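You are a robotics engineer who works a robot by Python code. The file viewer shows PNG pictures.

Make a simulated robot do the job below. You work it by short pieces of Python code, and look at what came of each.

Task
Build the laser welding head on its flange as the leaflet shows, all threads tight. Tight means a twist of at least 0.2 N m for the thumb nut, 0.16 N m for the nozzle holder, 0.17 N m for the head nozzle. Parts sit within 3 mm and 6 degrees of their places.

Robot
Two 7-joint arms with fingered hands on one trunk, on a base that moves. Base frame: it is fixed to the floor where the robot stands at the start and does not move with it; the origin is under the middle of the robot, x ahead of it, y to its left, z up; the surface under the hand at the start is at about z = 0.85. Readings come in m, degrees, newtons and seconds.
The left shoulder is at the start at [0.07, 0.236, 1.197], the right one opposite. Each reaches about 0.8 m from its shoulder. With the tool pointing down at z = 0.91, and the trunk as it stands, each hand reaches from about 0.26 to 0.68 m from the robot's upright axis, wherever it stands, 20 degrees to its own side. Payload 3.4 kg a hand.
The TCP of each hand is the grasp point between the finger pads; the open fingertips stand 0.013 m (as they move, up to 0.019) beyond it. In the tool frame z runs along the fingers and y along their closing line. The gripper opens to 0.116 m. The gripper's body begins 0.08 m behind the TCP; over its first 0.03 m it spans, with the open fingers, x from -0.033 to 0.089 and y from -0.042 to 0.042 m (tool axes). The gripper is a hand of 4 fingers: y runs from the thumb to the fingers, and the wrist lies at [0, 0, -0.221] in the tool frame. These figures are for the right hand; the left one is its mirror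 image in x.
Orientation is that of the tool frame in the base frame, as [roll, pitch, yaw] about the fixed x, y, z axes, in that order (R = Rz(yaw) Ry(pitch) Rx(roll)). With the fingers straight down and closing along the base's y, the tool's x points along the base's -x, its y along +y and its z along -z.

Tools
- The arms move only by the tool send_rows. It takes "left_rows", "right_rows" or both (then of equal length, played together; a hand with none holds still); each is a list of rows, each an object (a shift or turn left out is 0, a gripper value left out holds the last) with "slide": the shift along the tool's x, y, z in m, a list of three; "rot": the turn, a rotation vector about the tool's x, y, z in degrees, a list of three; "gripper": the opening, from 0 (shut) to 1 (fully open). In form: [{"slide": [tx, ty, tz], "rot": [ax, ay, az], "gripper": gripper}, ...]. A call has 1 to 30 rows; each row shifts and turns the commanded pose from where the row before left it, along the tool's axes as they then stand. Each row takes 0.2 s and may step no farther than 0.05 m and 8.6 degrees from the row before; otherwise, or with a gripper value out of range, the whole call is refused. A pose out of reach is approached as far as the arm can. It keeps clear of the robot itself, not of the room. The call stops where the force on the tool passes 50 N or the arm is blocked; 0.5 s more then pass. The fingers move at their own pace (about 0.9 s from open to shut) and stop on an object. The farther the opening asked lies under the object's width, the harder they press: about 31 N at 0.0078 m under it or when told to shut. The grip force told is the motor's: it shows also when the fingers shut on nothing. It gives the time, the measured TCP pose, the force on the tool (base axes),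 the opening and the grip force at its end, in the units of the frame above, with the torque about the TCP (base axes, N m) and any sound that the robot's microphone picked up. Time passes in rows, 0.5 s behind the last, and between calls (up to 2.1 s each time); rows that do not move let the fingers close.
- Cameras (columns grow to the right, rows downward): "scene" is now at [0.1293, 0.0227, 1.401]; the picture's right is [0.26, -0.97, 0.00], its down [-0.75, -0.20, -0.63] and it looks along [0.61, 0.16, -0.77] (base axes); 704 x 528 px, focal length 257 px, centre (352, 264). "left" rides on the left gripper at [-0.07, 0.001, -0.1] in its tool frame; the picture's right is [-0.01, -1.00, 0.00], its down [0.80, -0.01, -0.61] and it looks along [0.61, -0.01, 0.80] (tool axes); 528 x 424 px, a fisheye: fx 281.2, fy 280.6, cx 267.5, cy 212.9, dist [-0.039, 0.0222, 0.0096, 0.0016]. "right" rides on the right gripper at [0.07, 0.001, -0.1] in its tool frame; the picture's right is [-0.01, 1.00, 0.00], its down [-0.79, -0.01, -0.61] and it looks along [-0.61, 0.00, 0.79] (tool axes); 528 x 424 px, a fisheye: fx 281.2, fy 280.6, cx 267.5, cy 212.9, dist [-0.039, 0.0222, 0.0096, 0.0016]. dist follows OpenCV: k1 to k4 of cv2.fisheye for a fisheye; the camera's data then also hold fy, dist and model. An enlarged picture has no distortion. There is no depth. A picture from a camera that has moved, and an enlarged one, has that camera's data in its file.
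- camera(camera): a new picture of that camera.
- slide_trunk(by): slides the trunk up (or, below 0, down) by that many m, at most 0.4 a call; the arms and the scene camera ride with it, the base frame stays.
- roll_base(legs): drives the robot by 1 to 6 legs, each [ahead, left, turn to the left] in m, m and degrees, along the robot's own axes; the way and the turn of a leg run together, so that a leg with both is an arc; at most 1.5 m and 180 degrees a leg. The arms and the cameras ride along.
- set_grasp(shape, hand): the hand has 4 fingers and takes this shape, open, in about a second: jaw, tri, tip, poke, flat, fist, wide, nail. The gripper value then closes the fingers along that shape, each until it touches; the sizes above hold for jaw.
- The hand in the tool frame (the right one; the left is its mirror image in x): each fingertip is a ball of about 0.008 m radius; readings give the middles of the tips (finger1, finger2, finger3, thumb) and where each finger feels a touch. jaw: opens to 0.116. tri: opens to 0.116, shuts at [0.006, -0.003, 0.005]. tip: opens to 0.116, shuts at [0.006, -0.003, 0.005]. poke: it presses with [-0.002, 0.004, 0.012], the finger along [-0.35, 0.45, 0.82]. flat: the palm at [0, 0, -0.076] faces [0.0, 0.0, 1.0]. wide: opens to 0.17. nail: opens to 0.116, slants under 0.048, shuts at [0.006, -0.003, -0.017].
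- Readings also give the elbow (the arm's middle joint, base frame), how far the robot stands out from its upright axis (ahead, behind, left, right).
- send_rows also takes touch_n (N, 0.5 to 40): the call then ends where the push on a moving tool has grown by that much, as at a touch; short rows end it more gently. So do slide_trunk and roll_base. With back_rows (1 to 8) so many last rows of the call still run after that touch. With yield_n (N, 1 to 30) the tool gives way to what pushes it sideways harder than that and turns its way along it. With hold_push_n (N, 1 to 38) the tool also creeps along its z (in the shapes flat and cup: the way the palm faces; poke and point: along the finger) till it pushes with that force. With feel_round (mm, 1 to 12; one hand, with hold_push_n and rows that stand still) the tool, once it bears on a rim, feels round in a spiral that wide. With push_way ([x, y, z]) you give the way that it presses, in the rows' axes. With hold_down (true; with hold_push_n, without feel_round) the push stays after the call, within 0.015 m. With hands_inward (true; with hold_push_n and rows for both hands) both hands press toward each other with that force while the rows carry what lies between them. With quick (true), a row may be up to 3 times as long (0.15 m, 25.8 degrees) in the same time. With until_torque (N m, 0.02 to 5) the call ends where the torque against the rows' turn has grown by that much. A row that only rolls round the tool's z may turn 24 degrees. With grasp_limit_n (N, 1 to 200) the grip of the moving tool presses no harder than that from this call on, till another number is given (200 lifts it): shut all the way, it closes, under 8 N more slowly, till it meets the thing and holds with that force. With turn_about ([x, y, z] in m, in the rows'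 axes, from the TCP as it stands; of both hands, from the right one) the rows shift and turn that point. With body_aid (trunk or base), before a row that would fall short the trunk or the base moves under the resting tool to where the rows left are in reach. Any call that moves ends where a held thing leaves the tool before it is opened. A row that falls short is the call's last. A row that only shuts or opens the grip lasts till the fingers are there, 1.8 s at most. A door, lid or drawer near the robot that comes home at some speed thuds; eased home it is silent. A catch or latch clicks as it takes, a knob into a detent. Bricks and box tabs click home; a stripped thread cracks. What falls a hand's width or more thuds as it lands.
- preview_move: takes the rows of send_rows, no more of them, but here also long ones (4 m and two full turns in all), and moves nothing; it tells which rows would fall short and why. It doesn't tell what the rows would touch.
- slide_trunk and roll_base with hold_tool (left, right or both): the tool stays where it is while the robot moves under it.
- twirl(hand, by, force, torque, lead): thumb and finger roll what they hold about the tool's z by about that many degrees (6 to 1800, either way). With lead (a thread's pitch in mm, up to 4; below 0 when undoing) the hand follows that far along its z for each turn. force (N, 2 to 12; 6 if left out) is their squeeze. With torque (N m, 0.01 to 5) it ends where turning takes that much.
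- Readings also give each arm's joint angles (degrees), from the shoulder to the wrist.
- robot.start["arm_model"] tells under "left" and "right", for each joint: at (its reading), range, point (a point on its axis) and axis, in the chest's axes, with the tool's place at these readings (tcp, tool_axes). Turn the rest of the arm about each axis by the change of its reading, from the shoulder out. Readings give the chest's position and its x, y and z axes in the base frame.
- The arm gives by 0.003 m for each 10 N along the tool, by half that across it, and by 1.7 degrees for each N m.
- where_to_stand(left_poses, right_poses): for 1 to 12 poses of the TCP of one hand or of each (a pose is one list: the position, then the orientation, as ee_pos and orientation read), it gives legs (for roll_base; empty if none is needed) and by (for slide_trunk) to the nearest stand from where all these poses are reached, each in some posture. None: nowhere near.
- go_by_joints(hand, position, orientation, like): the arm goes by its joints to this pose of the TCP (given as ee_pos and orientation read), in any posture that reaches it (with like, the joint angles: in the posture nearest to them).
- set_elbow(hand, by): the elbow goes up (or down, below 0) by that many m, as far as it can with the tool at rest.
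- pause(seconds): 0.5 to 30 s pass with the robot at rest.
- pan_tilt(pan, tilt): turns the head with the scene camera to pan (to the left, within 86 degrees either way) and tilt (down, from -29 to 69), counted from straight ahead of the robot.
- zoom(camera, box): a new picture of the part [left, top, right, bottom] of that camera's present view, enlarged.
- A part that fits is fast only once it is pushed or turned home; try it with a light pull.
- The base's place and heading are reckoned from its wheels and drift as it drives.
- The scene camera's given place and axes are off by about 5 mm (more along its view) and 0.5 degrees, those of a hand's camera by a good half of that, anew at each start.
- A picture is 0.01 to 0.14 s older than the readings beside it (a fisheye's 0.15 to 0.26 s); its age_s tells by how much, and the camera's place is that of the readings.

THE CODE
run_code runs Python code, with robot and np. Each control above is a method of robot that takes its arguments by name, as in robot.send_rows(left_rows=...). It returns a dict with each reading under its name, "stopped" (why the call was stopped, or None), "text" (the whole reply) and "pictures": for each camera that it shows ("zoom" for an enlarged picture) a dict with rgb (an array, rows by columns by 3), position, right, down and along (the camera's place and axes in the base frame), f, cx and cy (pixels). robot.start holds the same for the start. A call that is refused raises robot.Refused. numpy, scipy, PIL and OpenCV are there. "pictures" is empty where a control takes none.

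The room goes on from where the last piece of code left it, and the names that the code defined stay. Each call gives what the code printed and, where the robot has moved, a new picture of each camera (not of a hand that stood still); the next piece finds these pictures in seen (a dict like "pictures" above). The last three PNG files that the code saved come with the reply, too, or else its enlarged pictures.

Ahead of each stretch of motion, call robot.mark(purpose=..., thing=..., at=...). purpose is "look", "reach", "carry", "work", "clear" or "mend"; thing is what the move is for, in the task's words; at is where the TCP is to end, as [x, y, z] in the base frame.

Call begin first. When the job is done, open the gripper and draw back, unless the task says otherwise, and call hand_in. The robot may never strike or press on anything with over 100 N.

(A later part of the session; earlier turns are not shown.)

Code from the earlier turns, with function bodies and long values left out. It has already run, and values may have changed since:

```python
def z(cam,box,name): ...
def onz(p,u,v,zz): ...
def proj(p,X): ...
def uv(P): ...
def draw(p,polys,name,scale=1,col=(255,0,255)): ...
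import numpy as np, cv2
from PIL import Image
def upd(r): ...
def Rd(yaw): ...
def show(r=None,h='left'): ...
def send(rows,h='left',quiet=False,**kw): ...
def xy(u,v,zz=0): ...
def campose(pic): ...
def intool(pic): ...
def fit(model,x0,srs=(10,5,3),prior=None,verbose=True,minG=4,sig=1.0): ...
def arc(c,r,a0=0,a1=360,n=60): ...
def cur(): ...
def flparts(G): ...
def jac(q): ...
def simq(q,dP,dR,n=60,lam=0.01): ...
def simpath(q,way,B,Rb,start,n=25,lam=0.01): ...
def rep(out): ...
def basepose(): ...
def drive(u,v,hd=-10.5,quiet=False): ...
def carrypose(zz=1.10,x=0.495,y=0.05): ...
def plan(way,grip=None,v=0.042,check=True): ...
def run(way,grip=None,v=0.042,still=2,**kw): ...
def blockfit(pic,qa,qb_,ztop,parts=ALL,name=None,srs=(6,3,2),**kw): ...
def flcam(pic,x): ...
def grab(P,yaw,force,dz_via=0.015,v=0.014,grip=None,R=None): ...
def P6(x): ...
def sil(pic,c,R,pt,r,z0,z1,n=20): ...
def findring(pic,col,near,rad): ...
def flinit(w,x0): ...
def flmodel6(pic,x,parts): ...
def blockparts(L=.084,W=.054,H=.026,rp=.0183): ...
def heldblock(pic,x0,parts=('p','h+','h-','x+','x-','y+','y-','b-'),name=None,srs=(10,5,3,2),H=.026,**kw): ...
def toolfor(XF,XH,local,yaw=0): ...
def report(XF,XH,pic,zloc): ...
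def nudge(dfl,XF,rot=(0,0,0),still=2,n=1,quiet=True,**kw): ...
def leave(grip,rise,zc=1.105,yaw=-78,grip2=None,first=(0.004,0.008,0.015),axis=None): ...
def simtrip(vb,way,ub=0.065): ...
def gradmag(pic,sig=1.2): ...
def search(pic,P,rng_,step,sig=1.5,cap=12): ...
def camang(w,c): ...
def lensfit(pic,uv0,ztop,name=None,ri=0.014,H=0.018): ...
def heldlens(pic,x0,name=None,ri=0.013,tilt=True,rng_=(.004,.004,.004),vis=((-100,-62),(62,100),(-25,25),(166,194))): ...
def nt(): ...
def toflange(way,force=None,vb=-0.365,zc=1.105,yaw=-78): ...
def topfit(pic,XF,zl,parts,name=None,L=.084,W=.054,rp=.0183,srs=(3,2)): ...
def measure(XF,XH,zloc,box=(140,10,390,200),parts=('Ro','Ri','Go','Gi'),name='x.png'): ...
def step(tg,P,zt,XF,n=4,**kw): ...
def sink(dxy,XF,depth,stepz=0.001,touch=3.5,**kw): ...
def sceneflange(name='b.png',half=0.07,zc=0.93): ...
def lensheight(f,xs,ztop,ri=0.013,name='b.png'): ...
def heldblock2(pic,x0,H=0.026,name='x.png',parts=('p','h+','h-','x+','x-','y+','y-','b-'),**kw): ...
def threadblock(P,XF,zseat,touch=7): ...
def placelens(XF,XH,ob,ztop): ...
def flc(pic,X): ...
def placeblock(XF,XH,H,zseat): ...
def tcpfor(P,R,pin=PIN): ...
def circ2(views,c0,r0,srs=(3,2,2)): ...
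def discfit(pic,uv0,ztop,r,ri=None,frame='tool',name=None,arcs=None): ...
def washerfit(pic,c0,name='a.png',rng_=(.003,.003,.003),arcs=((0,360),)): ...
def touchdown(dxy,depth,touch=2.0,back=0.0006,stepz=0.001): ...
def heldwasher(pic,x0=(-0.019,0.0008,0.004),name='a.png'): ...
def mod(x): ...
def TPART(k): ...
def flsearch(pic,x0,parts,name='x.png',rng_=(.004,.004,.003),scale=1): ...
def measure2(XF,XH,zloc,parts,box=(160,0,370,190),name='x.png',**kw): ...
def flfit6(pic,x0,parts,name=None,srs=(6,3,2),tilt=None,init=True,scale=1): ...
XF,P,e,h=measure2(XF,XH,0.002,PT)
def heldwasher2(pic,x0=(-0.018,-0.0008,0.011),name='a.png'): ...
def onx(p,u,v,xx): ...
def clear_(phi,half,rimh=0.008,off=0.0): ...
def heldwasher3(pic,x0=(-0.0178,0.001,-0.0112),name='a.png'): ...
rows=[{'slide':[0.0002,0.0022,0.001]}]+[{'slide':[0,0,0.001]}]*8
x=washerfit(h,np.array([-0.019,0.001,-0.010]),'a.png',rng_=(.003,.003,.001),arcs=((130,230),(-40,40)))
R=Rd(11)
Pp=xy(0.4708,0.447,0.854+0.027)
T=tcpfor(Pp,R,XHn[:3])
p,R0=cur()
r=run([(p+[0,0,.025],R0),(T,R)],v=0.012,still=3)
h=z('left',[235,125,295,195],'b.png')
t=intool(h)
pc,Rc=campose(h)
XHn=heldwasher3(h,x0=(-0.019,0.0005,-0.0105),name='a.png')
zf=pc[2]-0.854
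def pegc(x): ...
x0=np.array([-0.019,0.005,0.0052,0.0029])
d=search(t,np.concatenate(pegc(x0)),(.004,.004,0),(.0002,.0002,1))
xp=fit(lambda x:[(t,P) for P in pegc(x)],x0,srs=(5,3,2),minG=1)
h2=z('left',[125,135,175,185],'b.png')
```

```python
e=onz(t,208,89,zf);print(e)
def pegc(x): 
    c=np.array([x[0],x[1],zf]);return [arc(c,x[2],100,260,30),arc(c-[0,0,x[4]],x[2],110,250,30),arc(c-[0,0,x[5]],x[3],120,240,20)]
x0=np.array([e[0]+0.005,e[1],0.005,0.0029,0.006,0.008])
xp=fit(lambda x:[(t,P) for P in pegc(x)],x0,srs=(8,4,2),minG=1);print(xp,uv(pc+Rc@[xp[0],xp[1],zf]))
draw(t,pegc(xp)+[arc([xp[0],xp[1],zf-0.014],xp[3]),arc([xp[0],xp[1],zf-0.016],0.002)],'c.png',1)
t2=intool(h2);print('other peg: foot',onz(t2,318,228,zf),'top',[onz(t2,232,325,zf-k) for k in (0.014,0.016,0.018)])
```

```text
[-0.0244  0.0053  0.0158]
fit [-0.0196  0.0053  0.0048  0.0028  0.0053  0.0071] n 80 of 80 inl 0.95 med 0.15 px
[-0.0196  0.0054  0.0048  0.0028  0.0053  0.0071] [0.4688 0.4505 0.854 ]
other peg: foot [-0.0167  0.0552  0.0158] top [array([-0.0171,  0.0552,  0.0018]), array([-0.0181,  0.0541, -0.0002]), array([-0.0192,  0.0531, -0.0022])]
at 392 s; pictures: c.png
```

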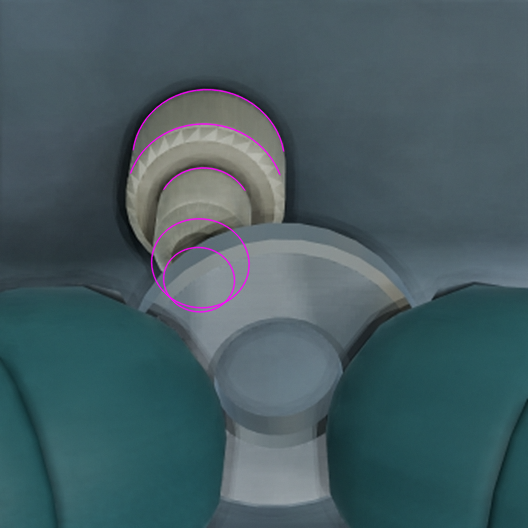

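```python
r=send([{'slide':[-0.0003,0.002,0.002]},{'slide':[-0.0003,0.002,0.003]},{'slide':[0,0.0003,0.002]},{},{}]);print(r['left_fingertips'],r.get('left_touch'))
h=z('left',[235,125,295,195],'b.png');t=intool(h);pc,Rc=campose(h)
XHn=heldwasher3(h,x0=(-0.019,0.0005,-0.0103),name='a.png');print(XHn,pc)
```

```text
t 392.6 stop None | p [0.3204 0.553  0.8642] yaw 10.60 z [-0.0051 -0.001  -1.    ] F [0.3, -0.2, 0.7] T [-0.02, -0.01, -0.02] gap 0.0025 gf 3.0
   q [36.2, 114.6, -87.5, 121.4, -97.6, 39.1, -58.3] elb [0.1358, 0.5901, 1.3259] base [0.0305, 0.1041, -10.1] chest z 1.2535
   > left_mean force: [-0.05, 0.33, -0.31]
   > left_touch: [[-0.0178, 0.0071, -0.0097], -, -, [-0.0181, -0.0073, -0.0083]]
   > right_mean force: [0.04, -0.48, -0.04]
   > left joints allow a turn about the tool's z of: [110.0, -230.0]
[[-0.0191, 0.0114, -0.0184], [0.0189, 0.0068, -0.0183], [0.0187, -0.0066, -0.0181], [-0.0194, -0.0097, -0.0162]] [[-0.0178, 0.0071, -0.0097], None, None, [-0.0181, -0.0073, -0.0083]]
fit [-0.0187  0.0006 -0.0101] n 98 of 100 inl 0.73 med 0.52 px
[-0.0187  0.0006 -0.0101  0.      0.      0.    ] [0.3209 0.5521 0.8644]
at 393 s; pictures: scene, left, b.png, a.png
```

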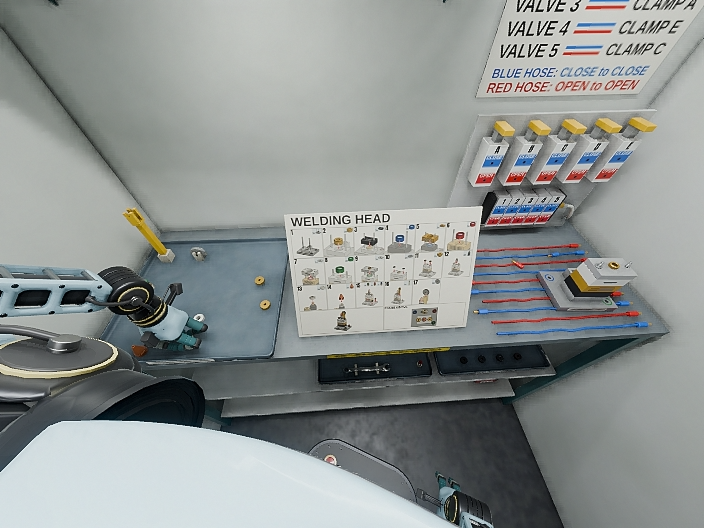

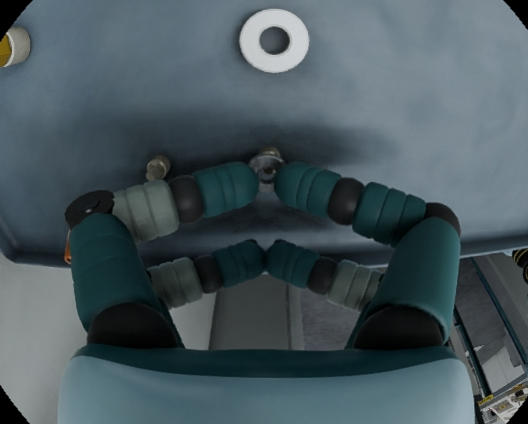

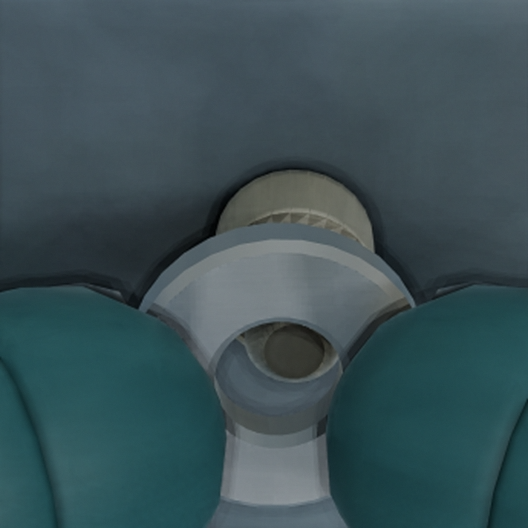

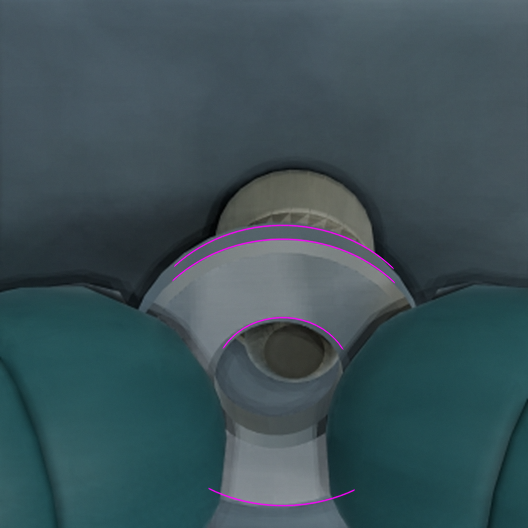

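```python
zf=pc[2]-0.854
e=onz(t,296,170,zf);top=onz(t,294,350,zf-0.0138);print('foot centre',e+[0.0048,0,0],'top',top,'washer',XHn[:3])
d=(top[:2]+(e[:2]+[0.0048,0]))/2-XHn[:2];print(d)
r=send([{'slide':[d[0]*0.8,d[1]*0.8,0.001]}]+[{'slide':[0,0,0.0012]}]*7+[{},{}],touch_n=1.5);print(r['left_fingertips'],r.get('left_touch'))
h=z('left',[235,125,295,195],'b.png');print(campose(h)[0])
```

```text
foot centre [-0.0167 -0.0001  0.0104] top [-0.0169 -0.     -0.0034] washer [-0.0187  0.0006 -0.0101]
[ 0.0019 -0.0007]
t 394.3 stop stopped in row 6 (left hand): the force on the tool changed by as much as was asked; the commanded pose now lies on the row's line, as far along as the tool got | p [0.3201 0.553  0.8583] yaw 10.60 z [-0.0055  0.0008 -1.    ] F [-0.5, -1.5, -0.6] T [0.03, -0.02, -0.03] gap 0.0028 gf 3.6
   q [35.8, 113.8, -87.9, 121.0, -98.5, 38.4, -57.6] elb [0.1397, 0.5952, 1.3217] base [0.0306, 0.1041, -10.1] chest z 1.2535
   > left_touch: [[-0.0188, 0.0079, -0.0097], -, -, [-0.0182, -0.0073, -0.0085]]
   > left joints allow a turn about the tool's z of: [110.0, -230.0]
   > stopped in row 6 (left hand): the force on the tool changed by as much as was asked; the commanded pose now lies on the row's line, as far along as the tool got
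[[-0.0195, 0.0108, -0.0166], [0.0189, 0.0068, -0.0183], [0.0187, -0.0066, -0.0181], [-0.0194, -0.0097, -0.0162]] [[-0.0188, 0.0079, -0.0097], None, None, [-0.0182, -0.0073, -0.0085]]
[0.3179 0.552  0.8585]
at 394 s; pictures: scene, left, b.png
```

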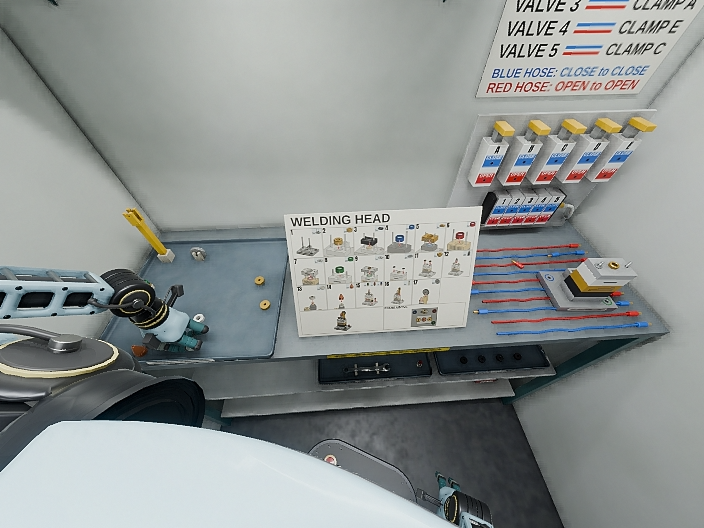

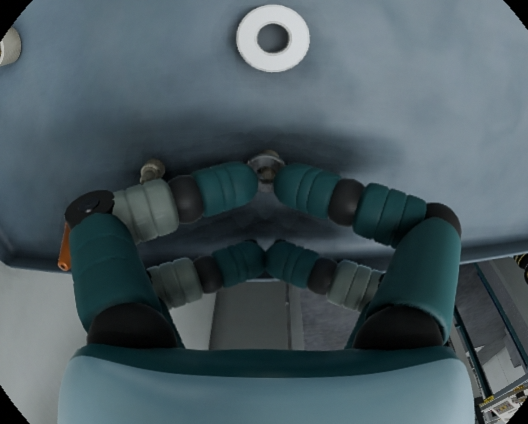

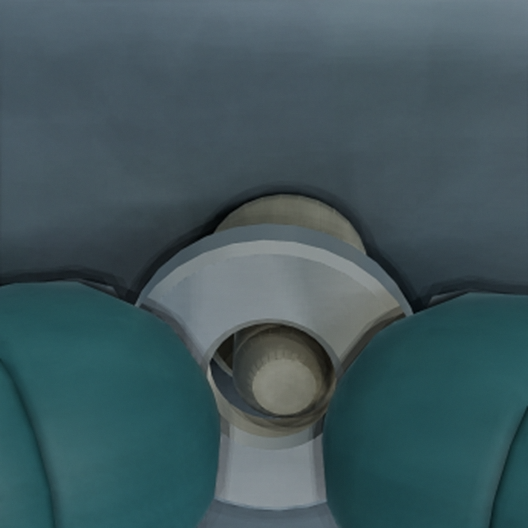

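```python
r=send([{'slide':[0,-0.0004,0.0012]}]+[{'slide':[0,0,0.0012]}]*2+[{},{}],touch_n=3.0);print(r['left_fingertips'],r.get('left_touch'))
h=z('left',[235,125,295,195],'b.png');print(campose(h)[0])
```

```text
t 396.0 stop None | p [0.3198 0.5526 0.8546] yaw 10.60 z [-0.0038  0.0011 -1.    ] F [-0.6, 0.0, 0.0] T [-0.02, 0.03, -0.02] gap 0.003 gf 2.8
   q [35.6, 112.9, -88.1, 120.5, -99.1, 38.1, -56.9] elb [0.1392, 0.5948, 1.3175] base [0.0305, 0.1041, -10.1] chest z 1.2535
   > left_mean force: [-0.07, -0.28, -0.21]
   > left_touch: [[-0.0176, 0.0088, -0.0099], -, -, [-0.018, -0.007, -0.0093]]
   > right_mean force: [0.02, 0.05, -0.27]
   > left joints allow a turn about the tool's z of: [110.0, -230.0]
[[-0.0189, 0.0112, -0.0179], [0.0189, 0.0068, -0.0183], [0.0187, -0.0066, -0.0181], [-0.0194, -0.0097, -0.0162]] [[-0.0176, 0.0088, -0.0099], None, None, [-0.018, -0.007, -0.0093]]
[0.3197 0.5515 0.854 ]
at 396 s; pictures: scene, left, b.png
```

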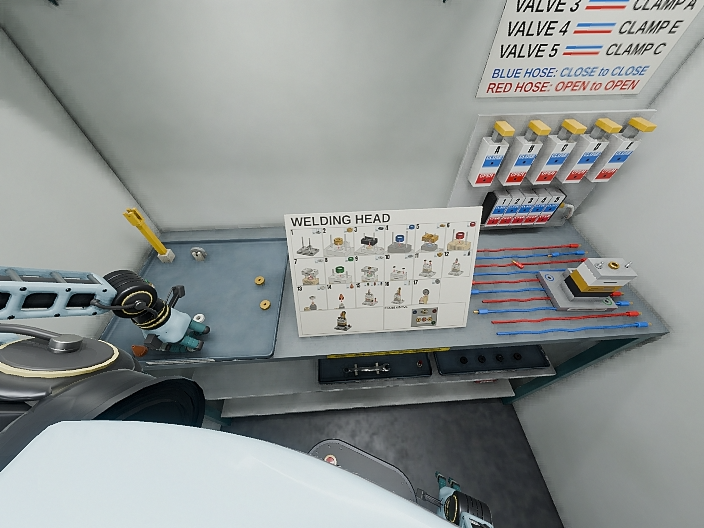

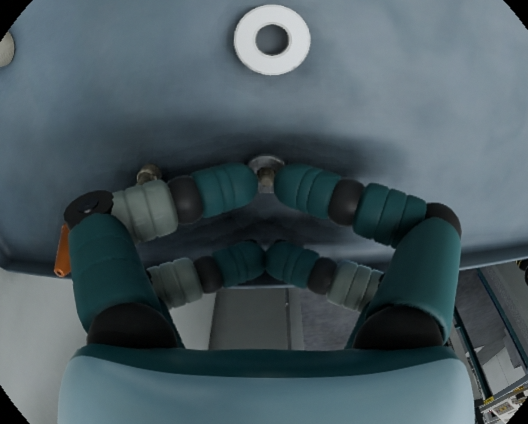

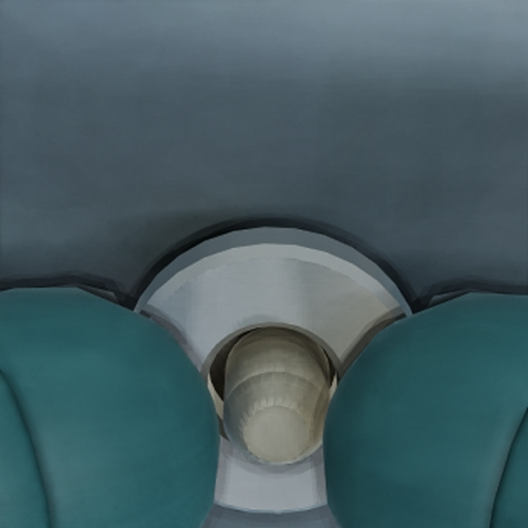

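```python
r=send([{'gripper':0.14},{},{'slide':[0,0,-0.006]},{'slide':[0,0,-0.015]},{'slide':[0,0,-0.012]},{'slide':[0,0,-0.005]}],quiet=True)
r=upd(robot.set_grasp(shape='tip',hand='left'))
r=send([{'gripper':0.21},{},{}]);print(r['left_fingertips'])
h=z('left',[200,80,340,220],'a.png');t=intool(h);pc,Rc=campose(h)
c0=Rc.T@(xy(0.4688,0.4505,0.863)-pc);print(c0)
x=washerfit(h,c0,'a.png');print(x,pc+Rc@x[:3])
```

```text
t 401.5 stop None | p [0.3211 0.5536 0.8923] yaw 10.60 z [-0.0038  0.0011 -1.    ] F [-0.9, -0.8, 0.6] T [-0.01, 0.0, 0.01] gap 0.0238 gf 0.0
   q [36.8, 119.4, -84.5, 124.6, -93.4, 41.8, -61.3] elb [0.121, 0.5872, 1.3415] base [0.0305, 0.1041, -10.1] chest z 1.2535
   > left_mean force: [0.27, 0.03, -0.11]
   > right_mean force: [-0.12, -0.05, 0.13]
   > left joints allow a turn about the tool's z of: [110.0, -230.0]
[[-0.0186, 0.0198, 0.0048], [0.0186, 0.0202, 0.0053], [0.0187, -0.0199, 0.0047], [-0.0187, -0.0204, 0.0043]]
[-0.0156  0.0007  0.028 ]
fit [-0.0176  0.0001  0.028 ] n 100 of 100 inl 0.71 med 0.63 px
[-0.0176  0.0001  0.028 ] [0.3383 0.5563 0.863 ]
at 402 s; pictures: scene, left, a.png
```

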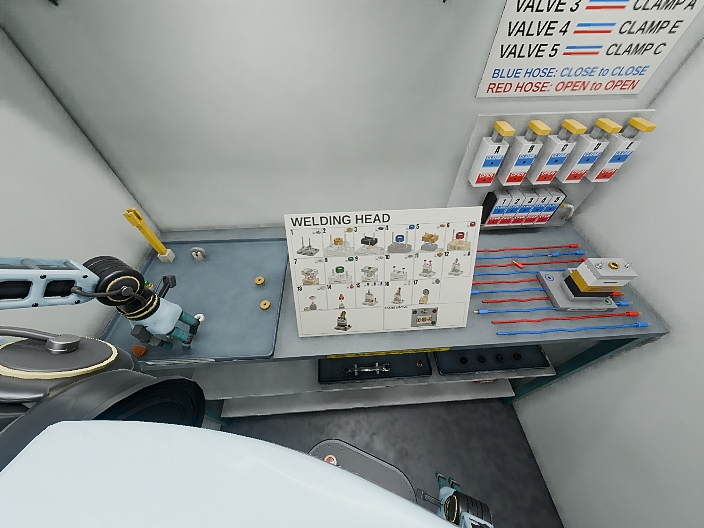

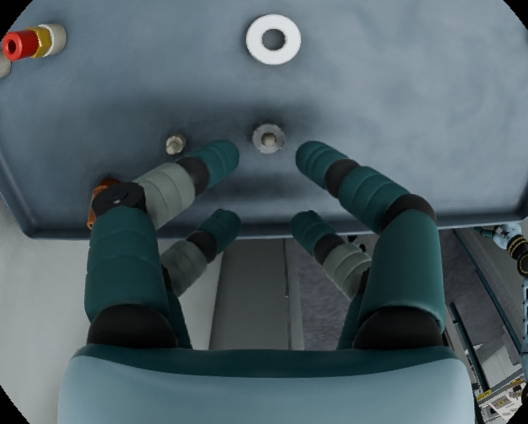

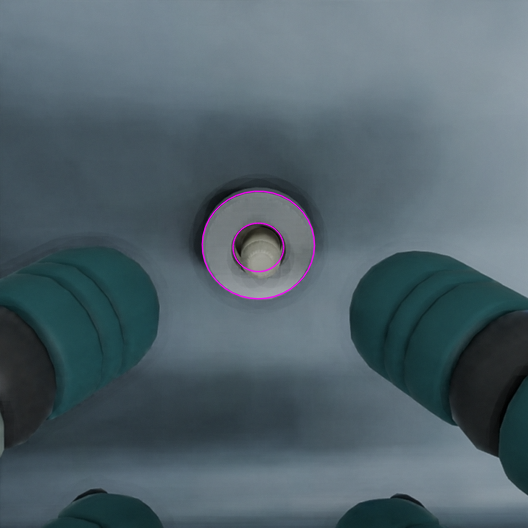

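```python
r=send([{'slide':[0.0008,-0.0009,0.006]},{'slide':[0,0,0.009]},{'slide':[0,0,0.004]},{},{}],quiet=True)
h=z('left',[225,110,310,195],'a.png');t=intool(h);pc,Rc=campose(h)
x=washerfit(h,np.array([-0.019,0.001,0.009]),'a.png');print(x,pc)
```

```text
fit [-0.0185  0.0021  0.0115] n 94 of 100 inl 0.80 med 0.64 px
[-0.0185  0.0021  0.0116] [0.3194 0.5521 0.8732]
at 403 s; pictures: scene, left, a.png
```

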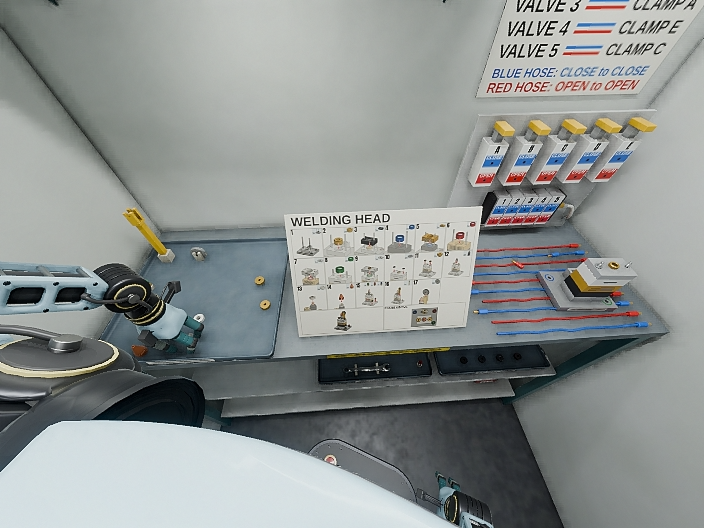

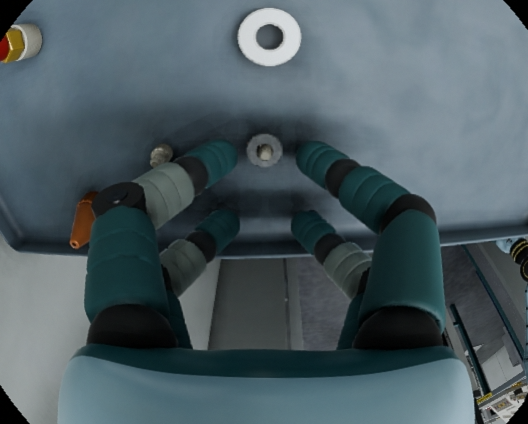

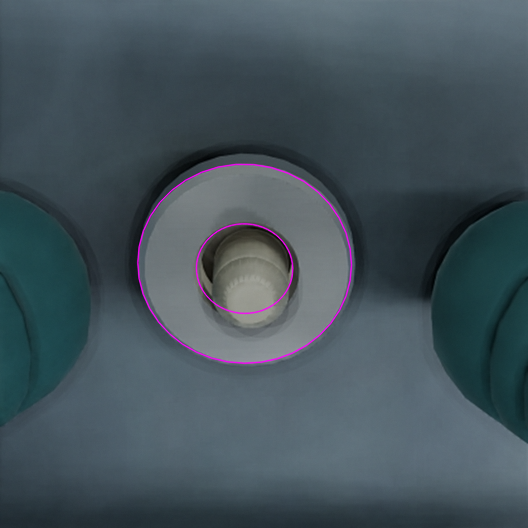

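```python
r=send([{'slide':[0,0.0005,0.001]}]+[{'slide':[0,0,0.001]}]*8+[{},{}],touch_n=2.5,back_rows=2);print(r['left_fingertips'],r.get('left_touch'))
h=z('left',[225,110,310,195],'a.png');t=intool(h);pc,Rc=campose(h)
x=washerfit(h,np.array([-0.019,0.001,0.004]),'a.png');print(x,pc)
```

```text
t 405.3 stop None | p [0.32   0.5509 0.8689] yaw 10.60 z [-0.0038  0.0011 -1.    ] F [0.5, 0.3, -0.8] T [0.01, 0.03, 0.0] gap 0.0242 gf 0.0
   q [35.2, 115.4, -86.3, 122.4, -97.3, 39.1, -58.0] elb [0.1367, 0.5943, 1.3274] base [0.0305, 0.1041, -10.1] chest z 1.2535
   > left_mean force: [0.17, -0.1, -0.56]
   > right_mean force: [0.25, -0.12, -0.46]
   > left joints allow a turn about the tool's z of: [110.0, -230.0]
   > a touch in row 9; it went on from row 10
[[-0.0186, 0.0198, 0.0048], [0.0191, 0.0206, 0.0045], [0.0187, -0.0199, 0.0047], [-0.0187, -0.0204, 0.0043]] None
fit [-0.0187  0.0022  0.0051] n 93 of 100 inl 0.69 med 0.83 px
[-0.0187  0.0022  0.0051] [0.3193 0.551  0.8681]
at 405 s; pictures: scene, left, a.png
```

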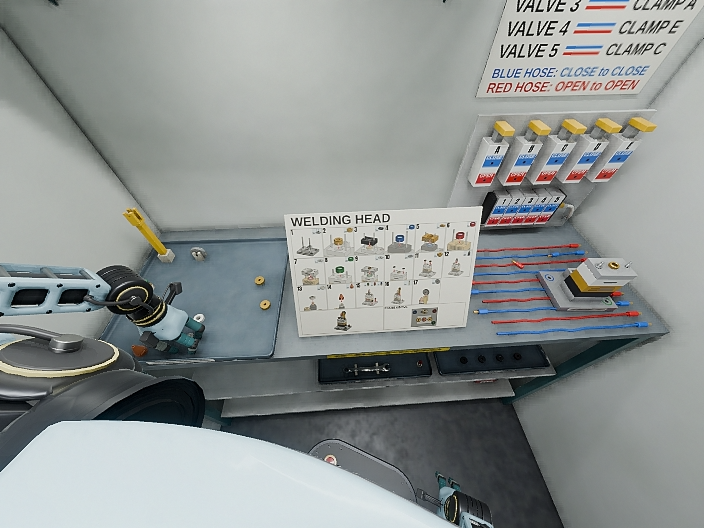

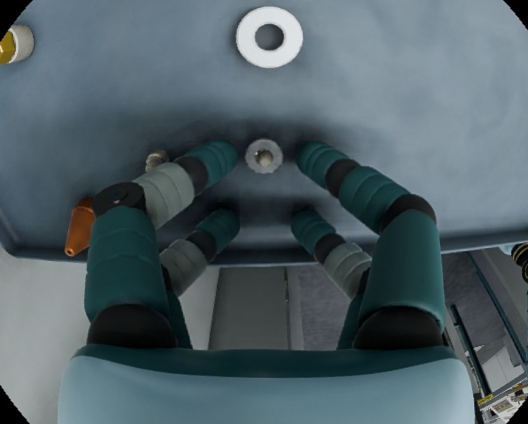

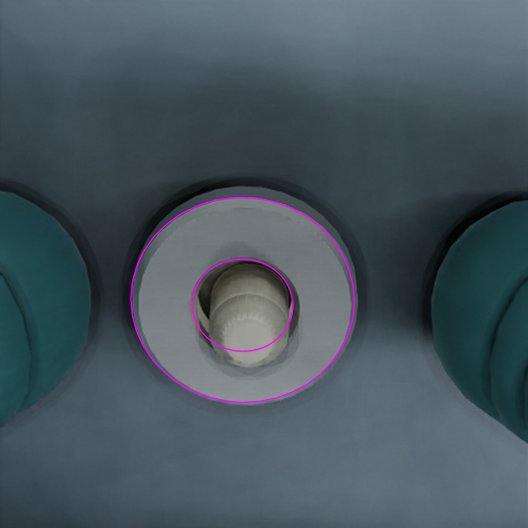

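```python
r=send([{'slide':[0,0.0009,0]},{},{},{},{'gripper':0.0}]+[{}]*6,grasp_limit_n=3.5,hold_push_n=3);print(r['left_fingertips'],r.get('left_touch'))
h=z('left',[225,110,310,195],'a.png');t=intool(h);pc,Rc=campose(h);print(pc);hG=h
```

```text
t 407.8 stop None | p [0.3195 0.5514 0.8681] yaw 10.70 z [-0.0038  0.0011 -1.    ] F [0.2, -0.3, 2.8] T [0.07, -0.03, 0.0] gap 0.0089 gf 3.1
   q [35.1, 115.3, -86.4, 122.2, -97.2, 38.8, -58.2] elb [0.1367, 0.5943, 1.3274] base [0.0305, 0.1041, -10.1] chest z 1.2535
   > left_mean force: [0.32, -0.42, 3.22]
   > left_touch: [[-0.0193, 0.0096, 0.0075], -, -, [-0.0192, -0.0069, 0.0052]]
   > right_mean force: [0.15, -0.02, 0.03]
   > left joints allow a turn about the tool's z of: [110.0, -230.0]
[[-0.0193, 0.0139, 0.0044], [0.0184, 0.0065, 0.0036], [0.0189, -0.0055, 0.0038], [-0.0185, -0.0133, 0.0043]] [[-0.0193, 0.0096, 0.0075], None, None, [-0.0192, -0.0069, 0.0052]]
[0.3193 0.5508 0.8678]
at 408 s; pictures: scene, left, a.png
```

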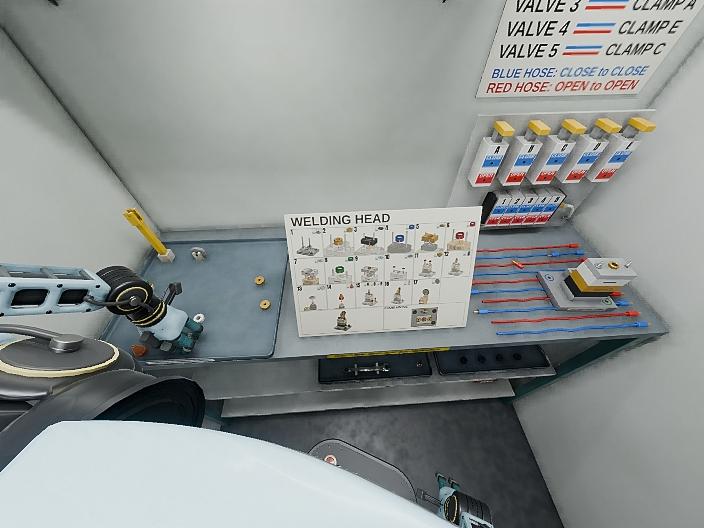

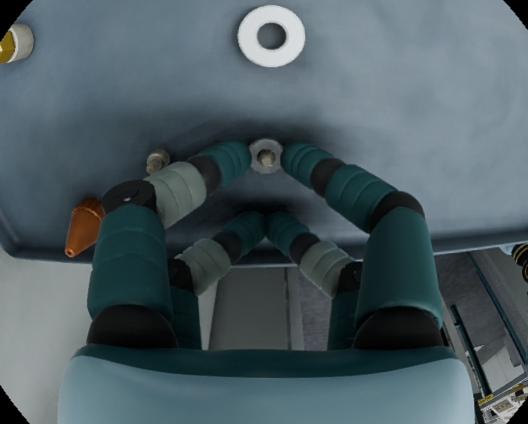

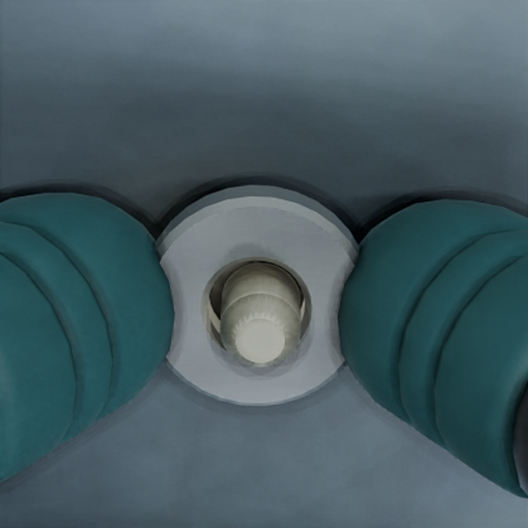

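```python
r=send([{'slide':[0,0,-0.001]}]*4+[{},{},{}]);print(r['left_fingertips'],r.get('left_touch'))
h=z('left',[225,110,310,195],'a.png');print(campose(h)[0])
XHn=heldwasher(h,name='b.png');print(XHn)
```

```text
t 409.3 stop None | p [0.3206 0.5517 0.8715] yaw 10.60 z [-0.0051 -0.001  -1.    ] F [-0.1, -0.6, -0.2] T [-0.01, 0.0, -0.03] gap 0.0078 gf 3.6
   q [35.2, 116.0, -86.0, 122.6, -96.5, 39.3, -58.8] elb [0.1338, 0.5912, 1.3313] base [0.0305, 0.1041, -10.1] chest z 1.2535
   > left_mean force: [-0.35, -0.96, -0.32]
   > left_touch: [[-0.0184, 0.0082, 0.0047], -, -, [-0.0188, -0.0072, 0.0051]]
   > right_mean force: [0.11, 0.05, 0.24]
   > left joints allow a turn about the tool's z of: [110.0, -230.0]
[[-0.0187, 0.014, 0.0049], [0.0184, 0.0065, 0.0036], [0.0189, -0.0055, 0.0038], [-0.0185, -0.0133, 0.0043]] [[-0.0184, 0.0082, 0.0047], None, None, [-0.0188, -0.0072, 0.0051]]
[0.319  0.5509 0.8717]
fit [-0.0199  0.001   0.0018  0.005  -0.0381  0.0038] n 116 of 110 inl 0.94 med 0.29 px
[-0.0199  0.001   0.0018  0.      0.005  -0.0381]
at 409 s; pictures: scene, left, a.png, b.png
```

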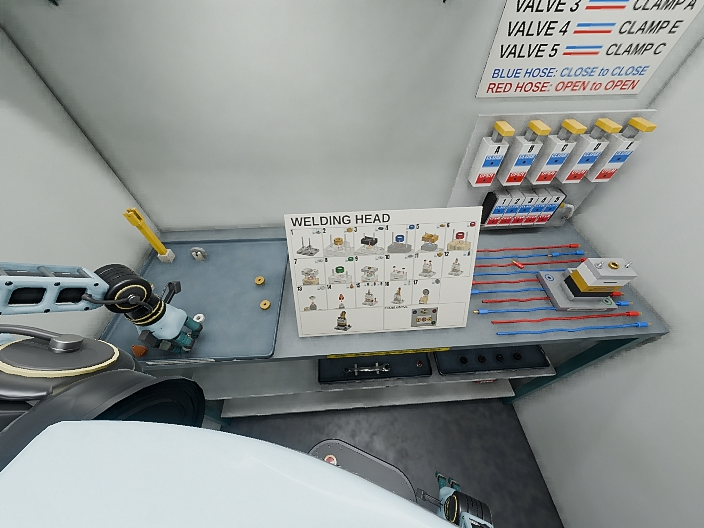

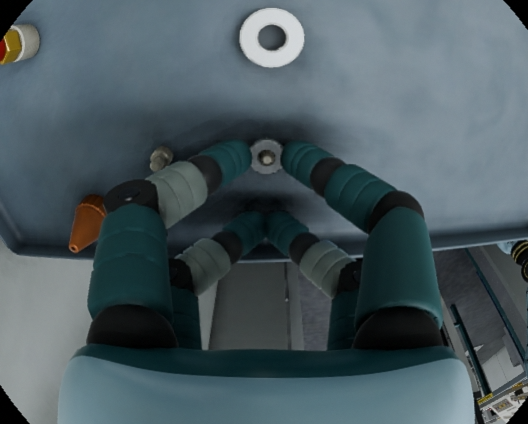

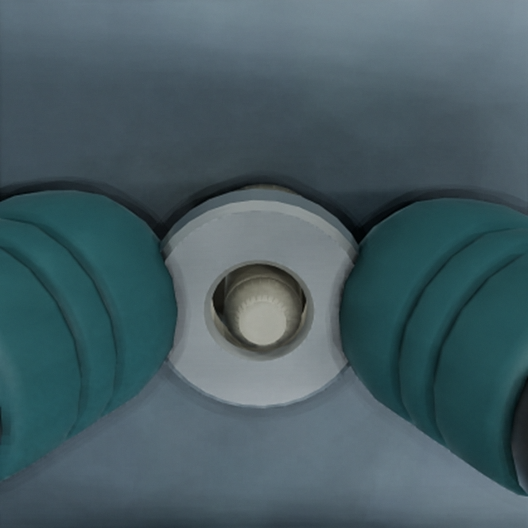

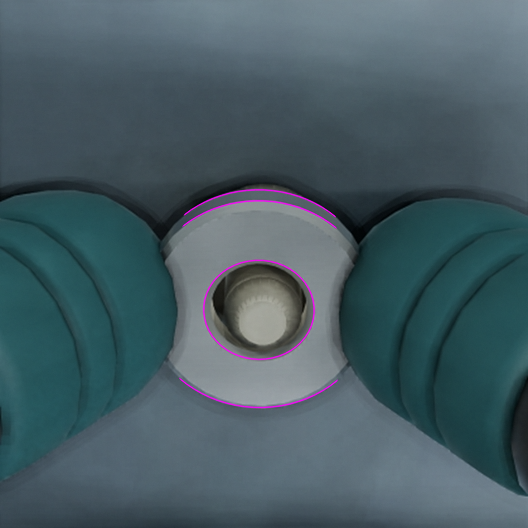

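```python
robot.mark(purpose='carry',thing='second washer',at=(P6(XF)[0]+P6(XF)[1]@np.array([-0.033,0.019,0.11])).tolist())
hA=h
send([{'slide':[0,0,-d]} for d in (0.0015,0.002,0.003,0.004)],quiet=True)
p,R0=cur()
r=run([(p+[0,0,.025],R0),(xy(0.47,0.33,0.96),Rd(11))],v=0.018,still=2);print(r['left_fingertips'],r.get('left_touch'))
h=z('left',[225,110,310,195],'a.png')
XHn=heldwasher(h,name='b.png');print(XHn)
```

```text
q end [ 40. 112. -64. 137. -94.  63. -39.] q2max 122 q1min 36 q4max 137 q5min -95 q6max 63 q7 -63..-39 elbow vmax 0.537 err 0.0000 leaf 0.092
   11 every row is in reach
t 413.5 stop None | p [0.3696 0.4405 0.9602] yaw 11.10 z [-0.0038  0.001  -1.    ] F [0.1, -0.1, 0.1] T [0.01, 0.02, 0.02] gap 0.0077 gf 3.9
   q [38.2, 112.3, -62.6, 137.1, -94.0, 62.5, -38.5] elb [0.1449, 0.5932, 1.3271] base [0.0305, 0.1041, -10.1] chest z 1.2535
   > left_mean force: [0.18, 0.03, 0.1]
   > left_touch: [[-0.0192, 0.0085, 0.0056], -, -, [-0.0189, -0.0067, 0.0056]]
   > right_mean force: [-0.02, 0.19, 0.03]
   > left joints allow a turn about the tool's z of: [130.0, -210.0]
   cam-pose [0.3694 0.4413 0.9603] yaw 11.11 z [-0.0024 -0.0001 -1.    ]
[[-0.0187, 0.014, 0.0049], [0.0184, 0.0065, 0.0036], [0.0189, -0.0055, 0.0038], [-0.0185, -0.0133, 0.0043]] [[-0.0192, 0.0085, 0.0056], None, None, [-0.0189, -0.0067, 0.0056]]
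fit [-0.0203  0.0012  0.0017  0.0077 -0.0275  0.0039] n 116 of 110 inl 0.97 med 0.27 px
[-0.0203  0.0012  0.0017  0.      0.0077 -0.0275]
at 413 s; pictures: scene, left, a.png, b.png
```

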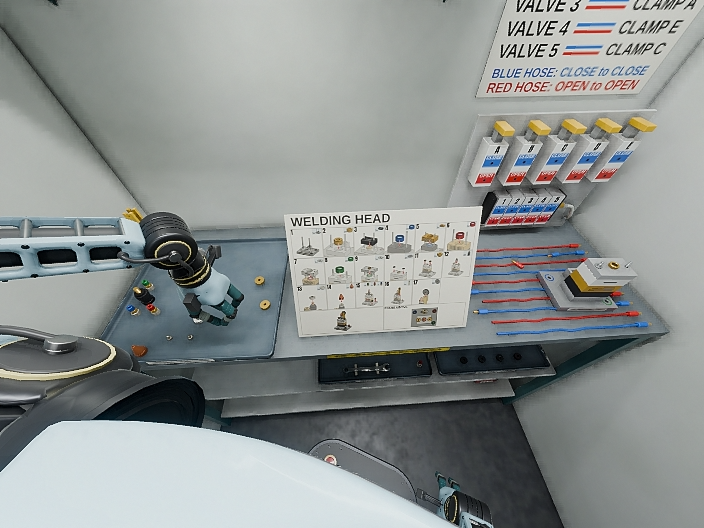

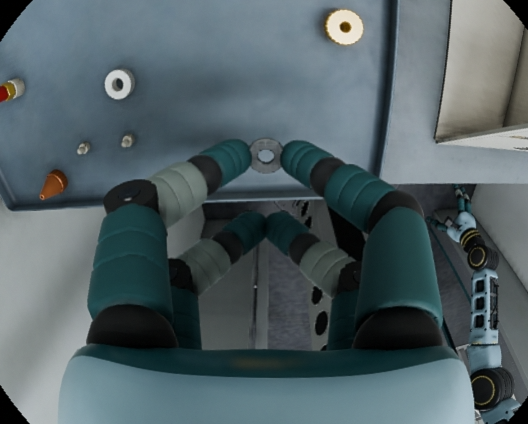

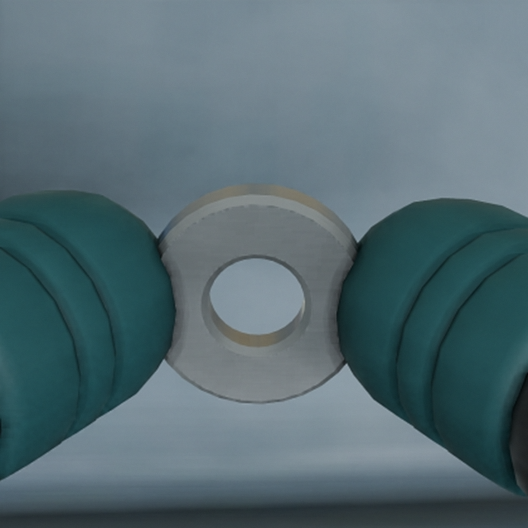

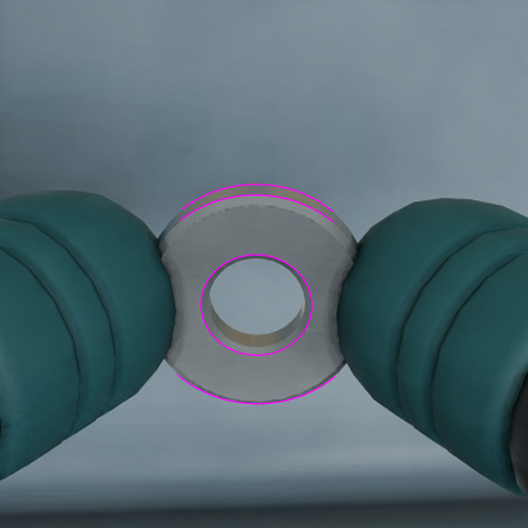

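```python
def wfine(pic,name,x0):
    t=intool(pic)
    def cv_(x):
        c,R=P6([*x[:3],0,x[3],x[4]])
        return [P@R.T+c for P in (arc([0,0,0],0.0039,n=60),arc([0,0,.0004],.008,-45,45,30),arc([0,0,.0004],.008,135,225,30),arc([0,0,.0016],.008,135,225,30),arc([0,0,0],.0076,135,225,30))]
    x=fit(lambda x:[(t,P) for P in cv_(x)],x0,srs=(5,3,2),minG=0.7)
    draw(t,cv_(x),name,1);return x
np.set_printoptions(precision=5)
xa=wfine(hA,'a.png',[-0.019,0.001,0.004,0,0]);xb=wfine(h,'b.png',[-0.0194,0.0012,0.004,0,0]);print(xa,xb)
np.set_printoptions(precision=4)
Image.fromarray(np.concatenate([hA['rgb'][150:440,130:390],h['rgb'][150:440,130:390]],1)).resize((1040,580),Image.BICUBIC).save('c.png')
```

```text
fit [-0.01958  0.00102  0.00238  0.01308 -0.04029] n 169 of 180 inl 0.76 med 0.55 px
fit [-0.01983  0.00119  0.00261  0.00905 -0.013  ] n 177 of 180 inl 0.78 med 0.33 px
[-0.01958  0.00102  0.00238  0.01308 -0.04029] [-0.01983  0.00119  0.00261  0.00905 -0.013  ]
at 413 s; pictures: a.png, b.png, c.png
```

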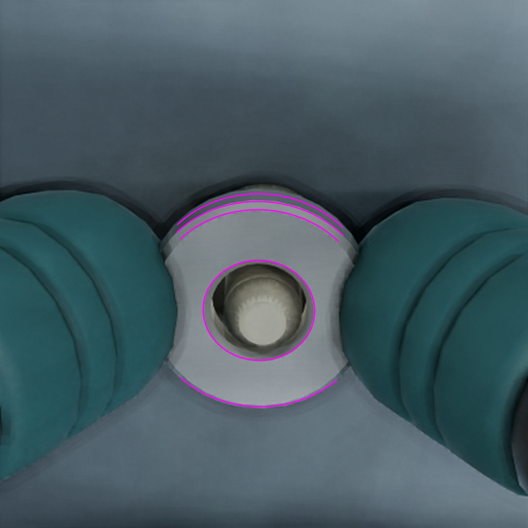

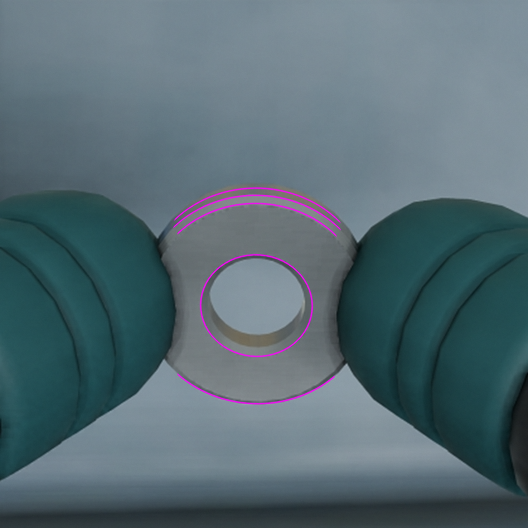

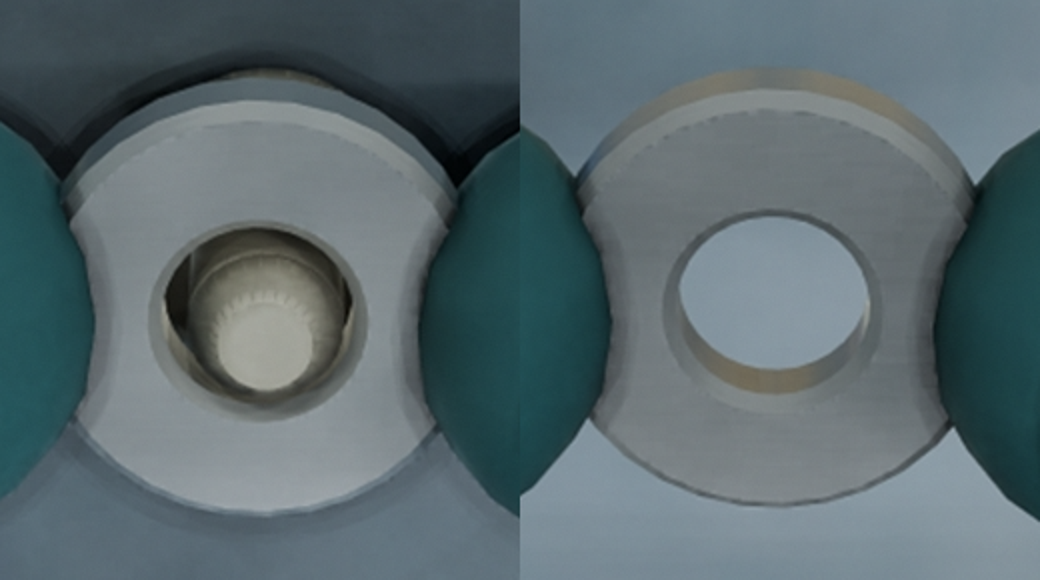

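```python
r=run([(xy(0.48,0.29,1.03),Rd(11)),(xy(0.49,0.22,1.075),Rd(11)),(carrypose(1.10,0.48,0.05),Rd(12))],v=0.024,still=2);print(r['left_fingertips'],r.get('left_touch'))
hB=h;h=z('left',[225,110,310,195],'a.png')
if not r['stopped']: print(wfine(h,'b.png',xb))
```

```text
q end [ 88.  21. -76.  87. -92. 103.  -2.] q2max 112 q1min 38 q4max 138 q5min -93 q6max 111 q7 -39..-0 elbow vmax 0.536 err 0.0000 leaf 0.061
   21 every row is in reach
t 419.3 stop None | p [0.5115 0.0709 1.1001] yaw 12.20 z [ 0.0002  0.0072 -1.    ] F [0.1, 1.0, -0.3] T [0.0, -0.04, 0.01] gap 0.0079 gf 3.4
   q [89.8, 21.2, -77.6, 88.3, -90.8, 102.6, -0.9] elb [0.4153, 0.352, 1.2565] base [0.0305, 0.1041, -10.1] chest z 1.253
   > left_mean force: [0.03, 0.07, -0.11]
   > left_touch: [[-0.0189, 0.0083, 0.0041], -, -, [-0.0189, -0.0071, 0.0038]]
   > right_mean force: [0.1, -0.19, 0.03]
   > left joints allow a turn about the tool's z of: [170.0, -170.0]
   cam-pose [0.511  0.0699 1.1005] yaw 12.08 z [ 0.0012  0.0069 -1.    ]
[[-0.0196, 0.014, 0.0043], [0.0184, 0.0065, 0.0036], [0.0189, -0.0055, 0.0038], [-0.0185, -0.0133, 0.0043]] [[-0.0189, 0.0083, 0.0041], None, None, [-0.0189, -0.0071, 0.0038]]
fit [-0.0207  0.0009  0.0009  0.0012 -0.0712] n 172 of 180 inl 0.73 med 0.61 px
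[-0.0207  0.0009  0.0009  0.0012 -0.0712]
at 419 s; pictures: scene, left, a.png, b.png
```

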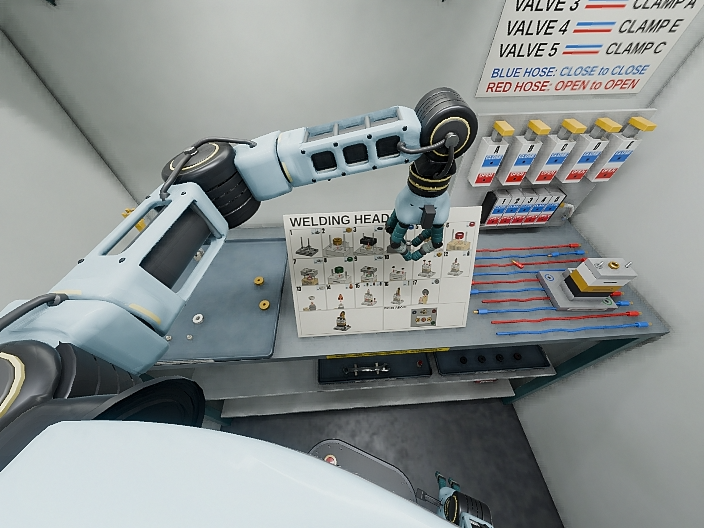

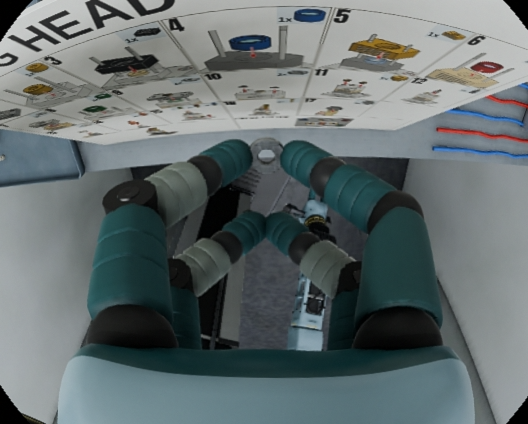

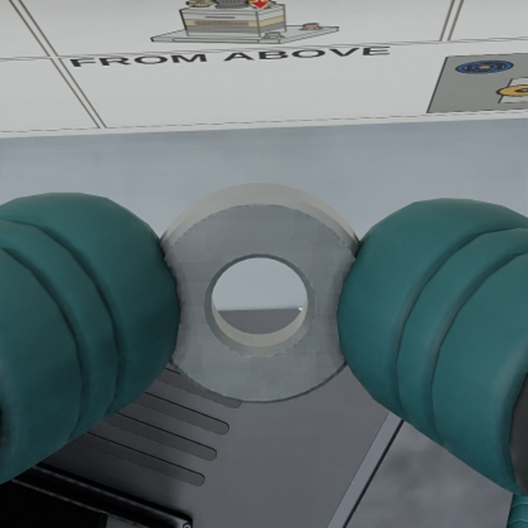

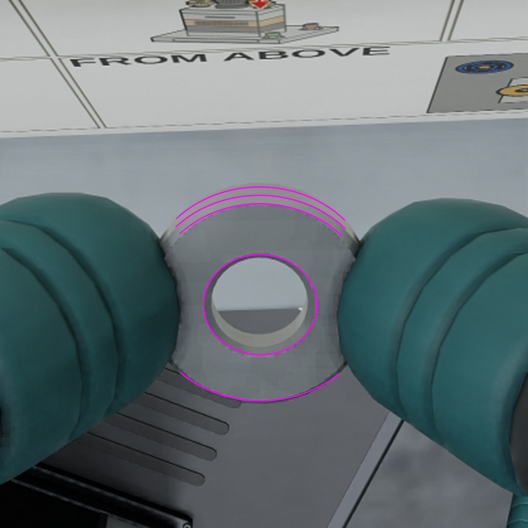

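```python
r=drive(0.06,-0.365);show(r);print(r['left_fingertips'],r.get('left_touch'))
h=z('left',[225,110,310,195],'a.png')
hB=z('left',[250,0,420,170],'b.png')
```

```text
base [ 0.0624 -0.3597] -10.4 stop None t 422.5 []
t 422.5 stop None | p [ 0.6346 -0.3686  1.0989] yaw 11.60 z [-0.0004  0.0017 -1.    ] F [1.4, -0.7, 1.3] T [0.0, 0.0, 0.02] gap 0.0079 gf 3.2
   q [89.7, 21.4, -77.5, 88.4, -90.8, 102.4, -1.0] elb [0.5417, -0.0811, 1.2586] base [0.1534, -0.3313, -10.4] chest z 1.2527
   > left_touch: [[-0.0188, 0.0091, 0.0045], -, -, [-0.0196, -0.0077, 0.0034]]
[[-0.0196, 0.014, 0.0043], [0.0184, 0.0065, 0.0036], [0.0189, -0.0055, 0.0038], [-0.0185, -0.0133, 0.0043]] [[-0.0188, 0.0091, 0.0045], None, None, [-0.0196, -0.0077, 0.0034]]
at 423 s; pictures: scene, right, left, a.png, b.png
```

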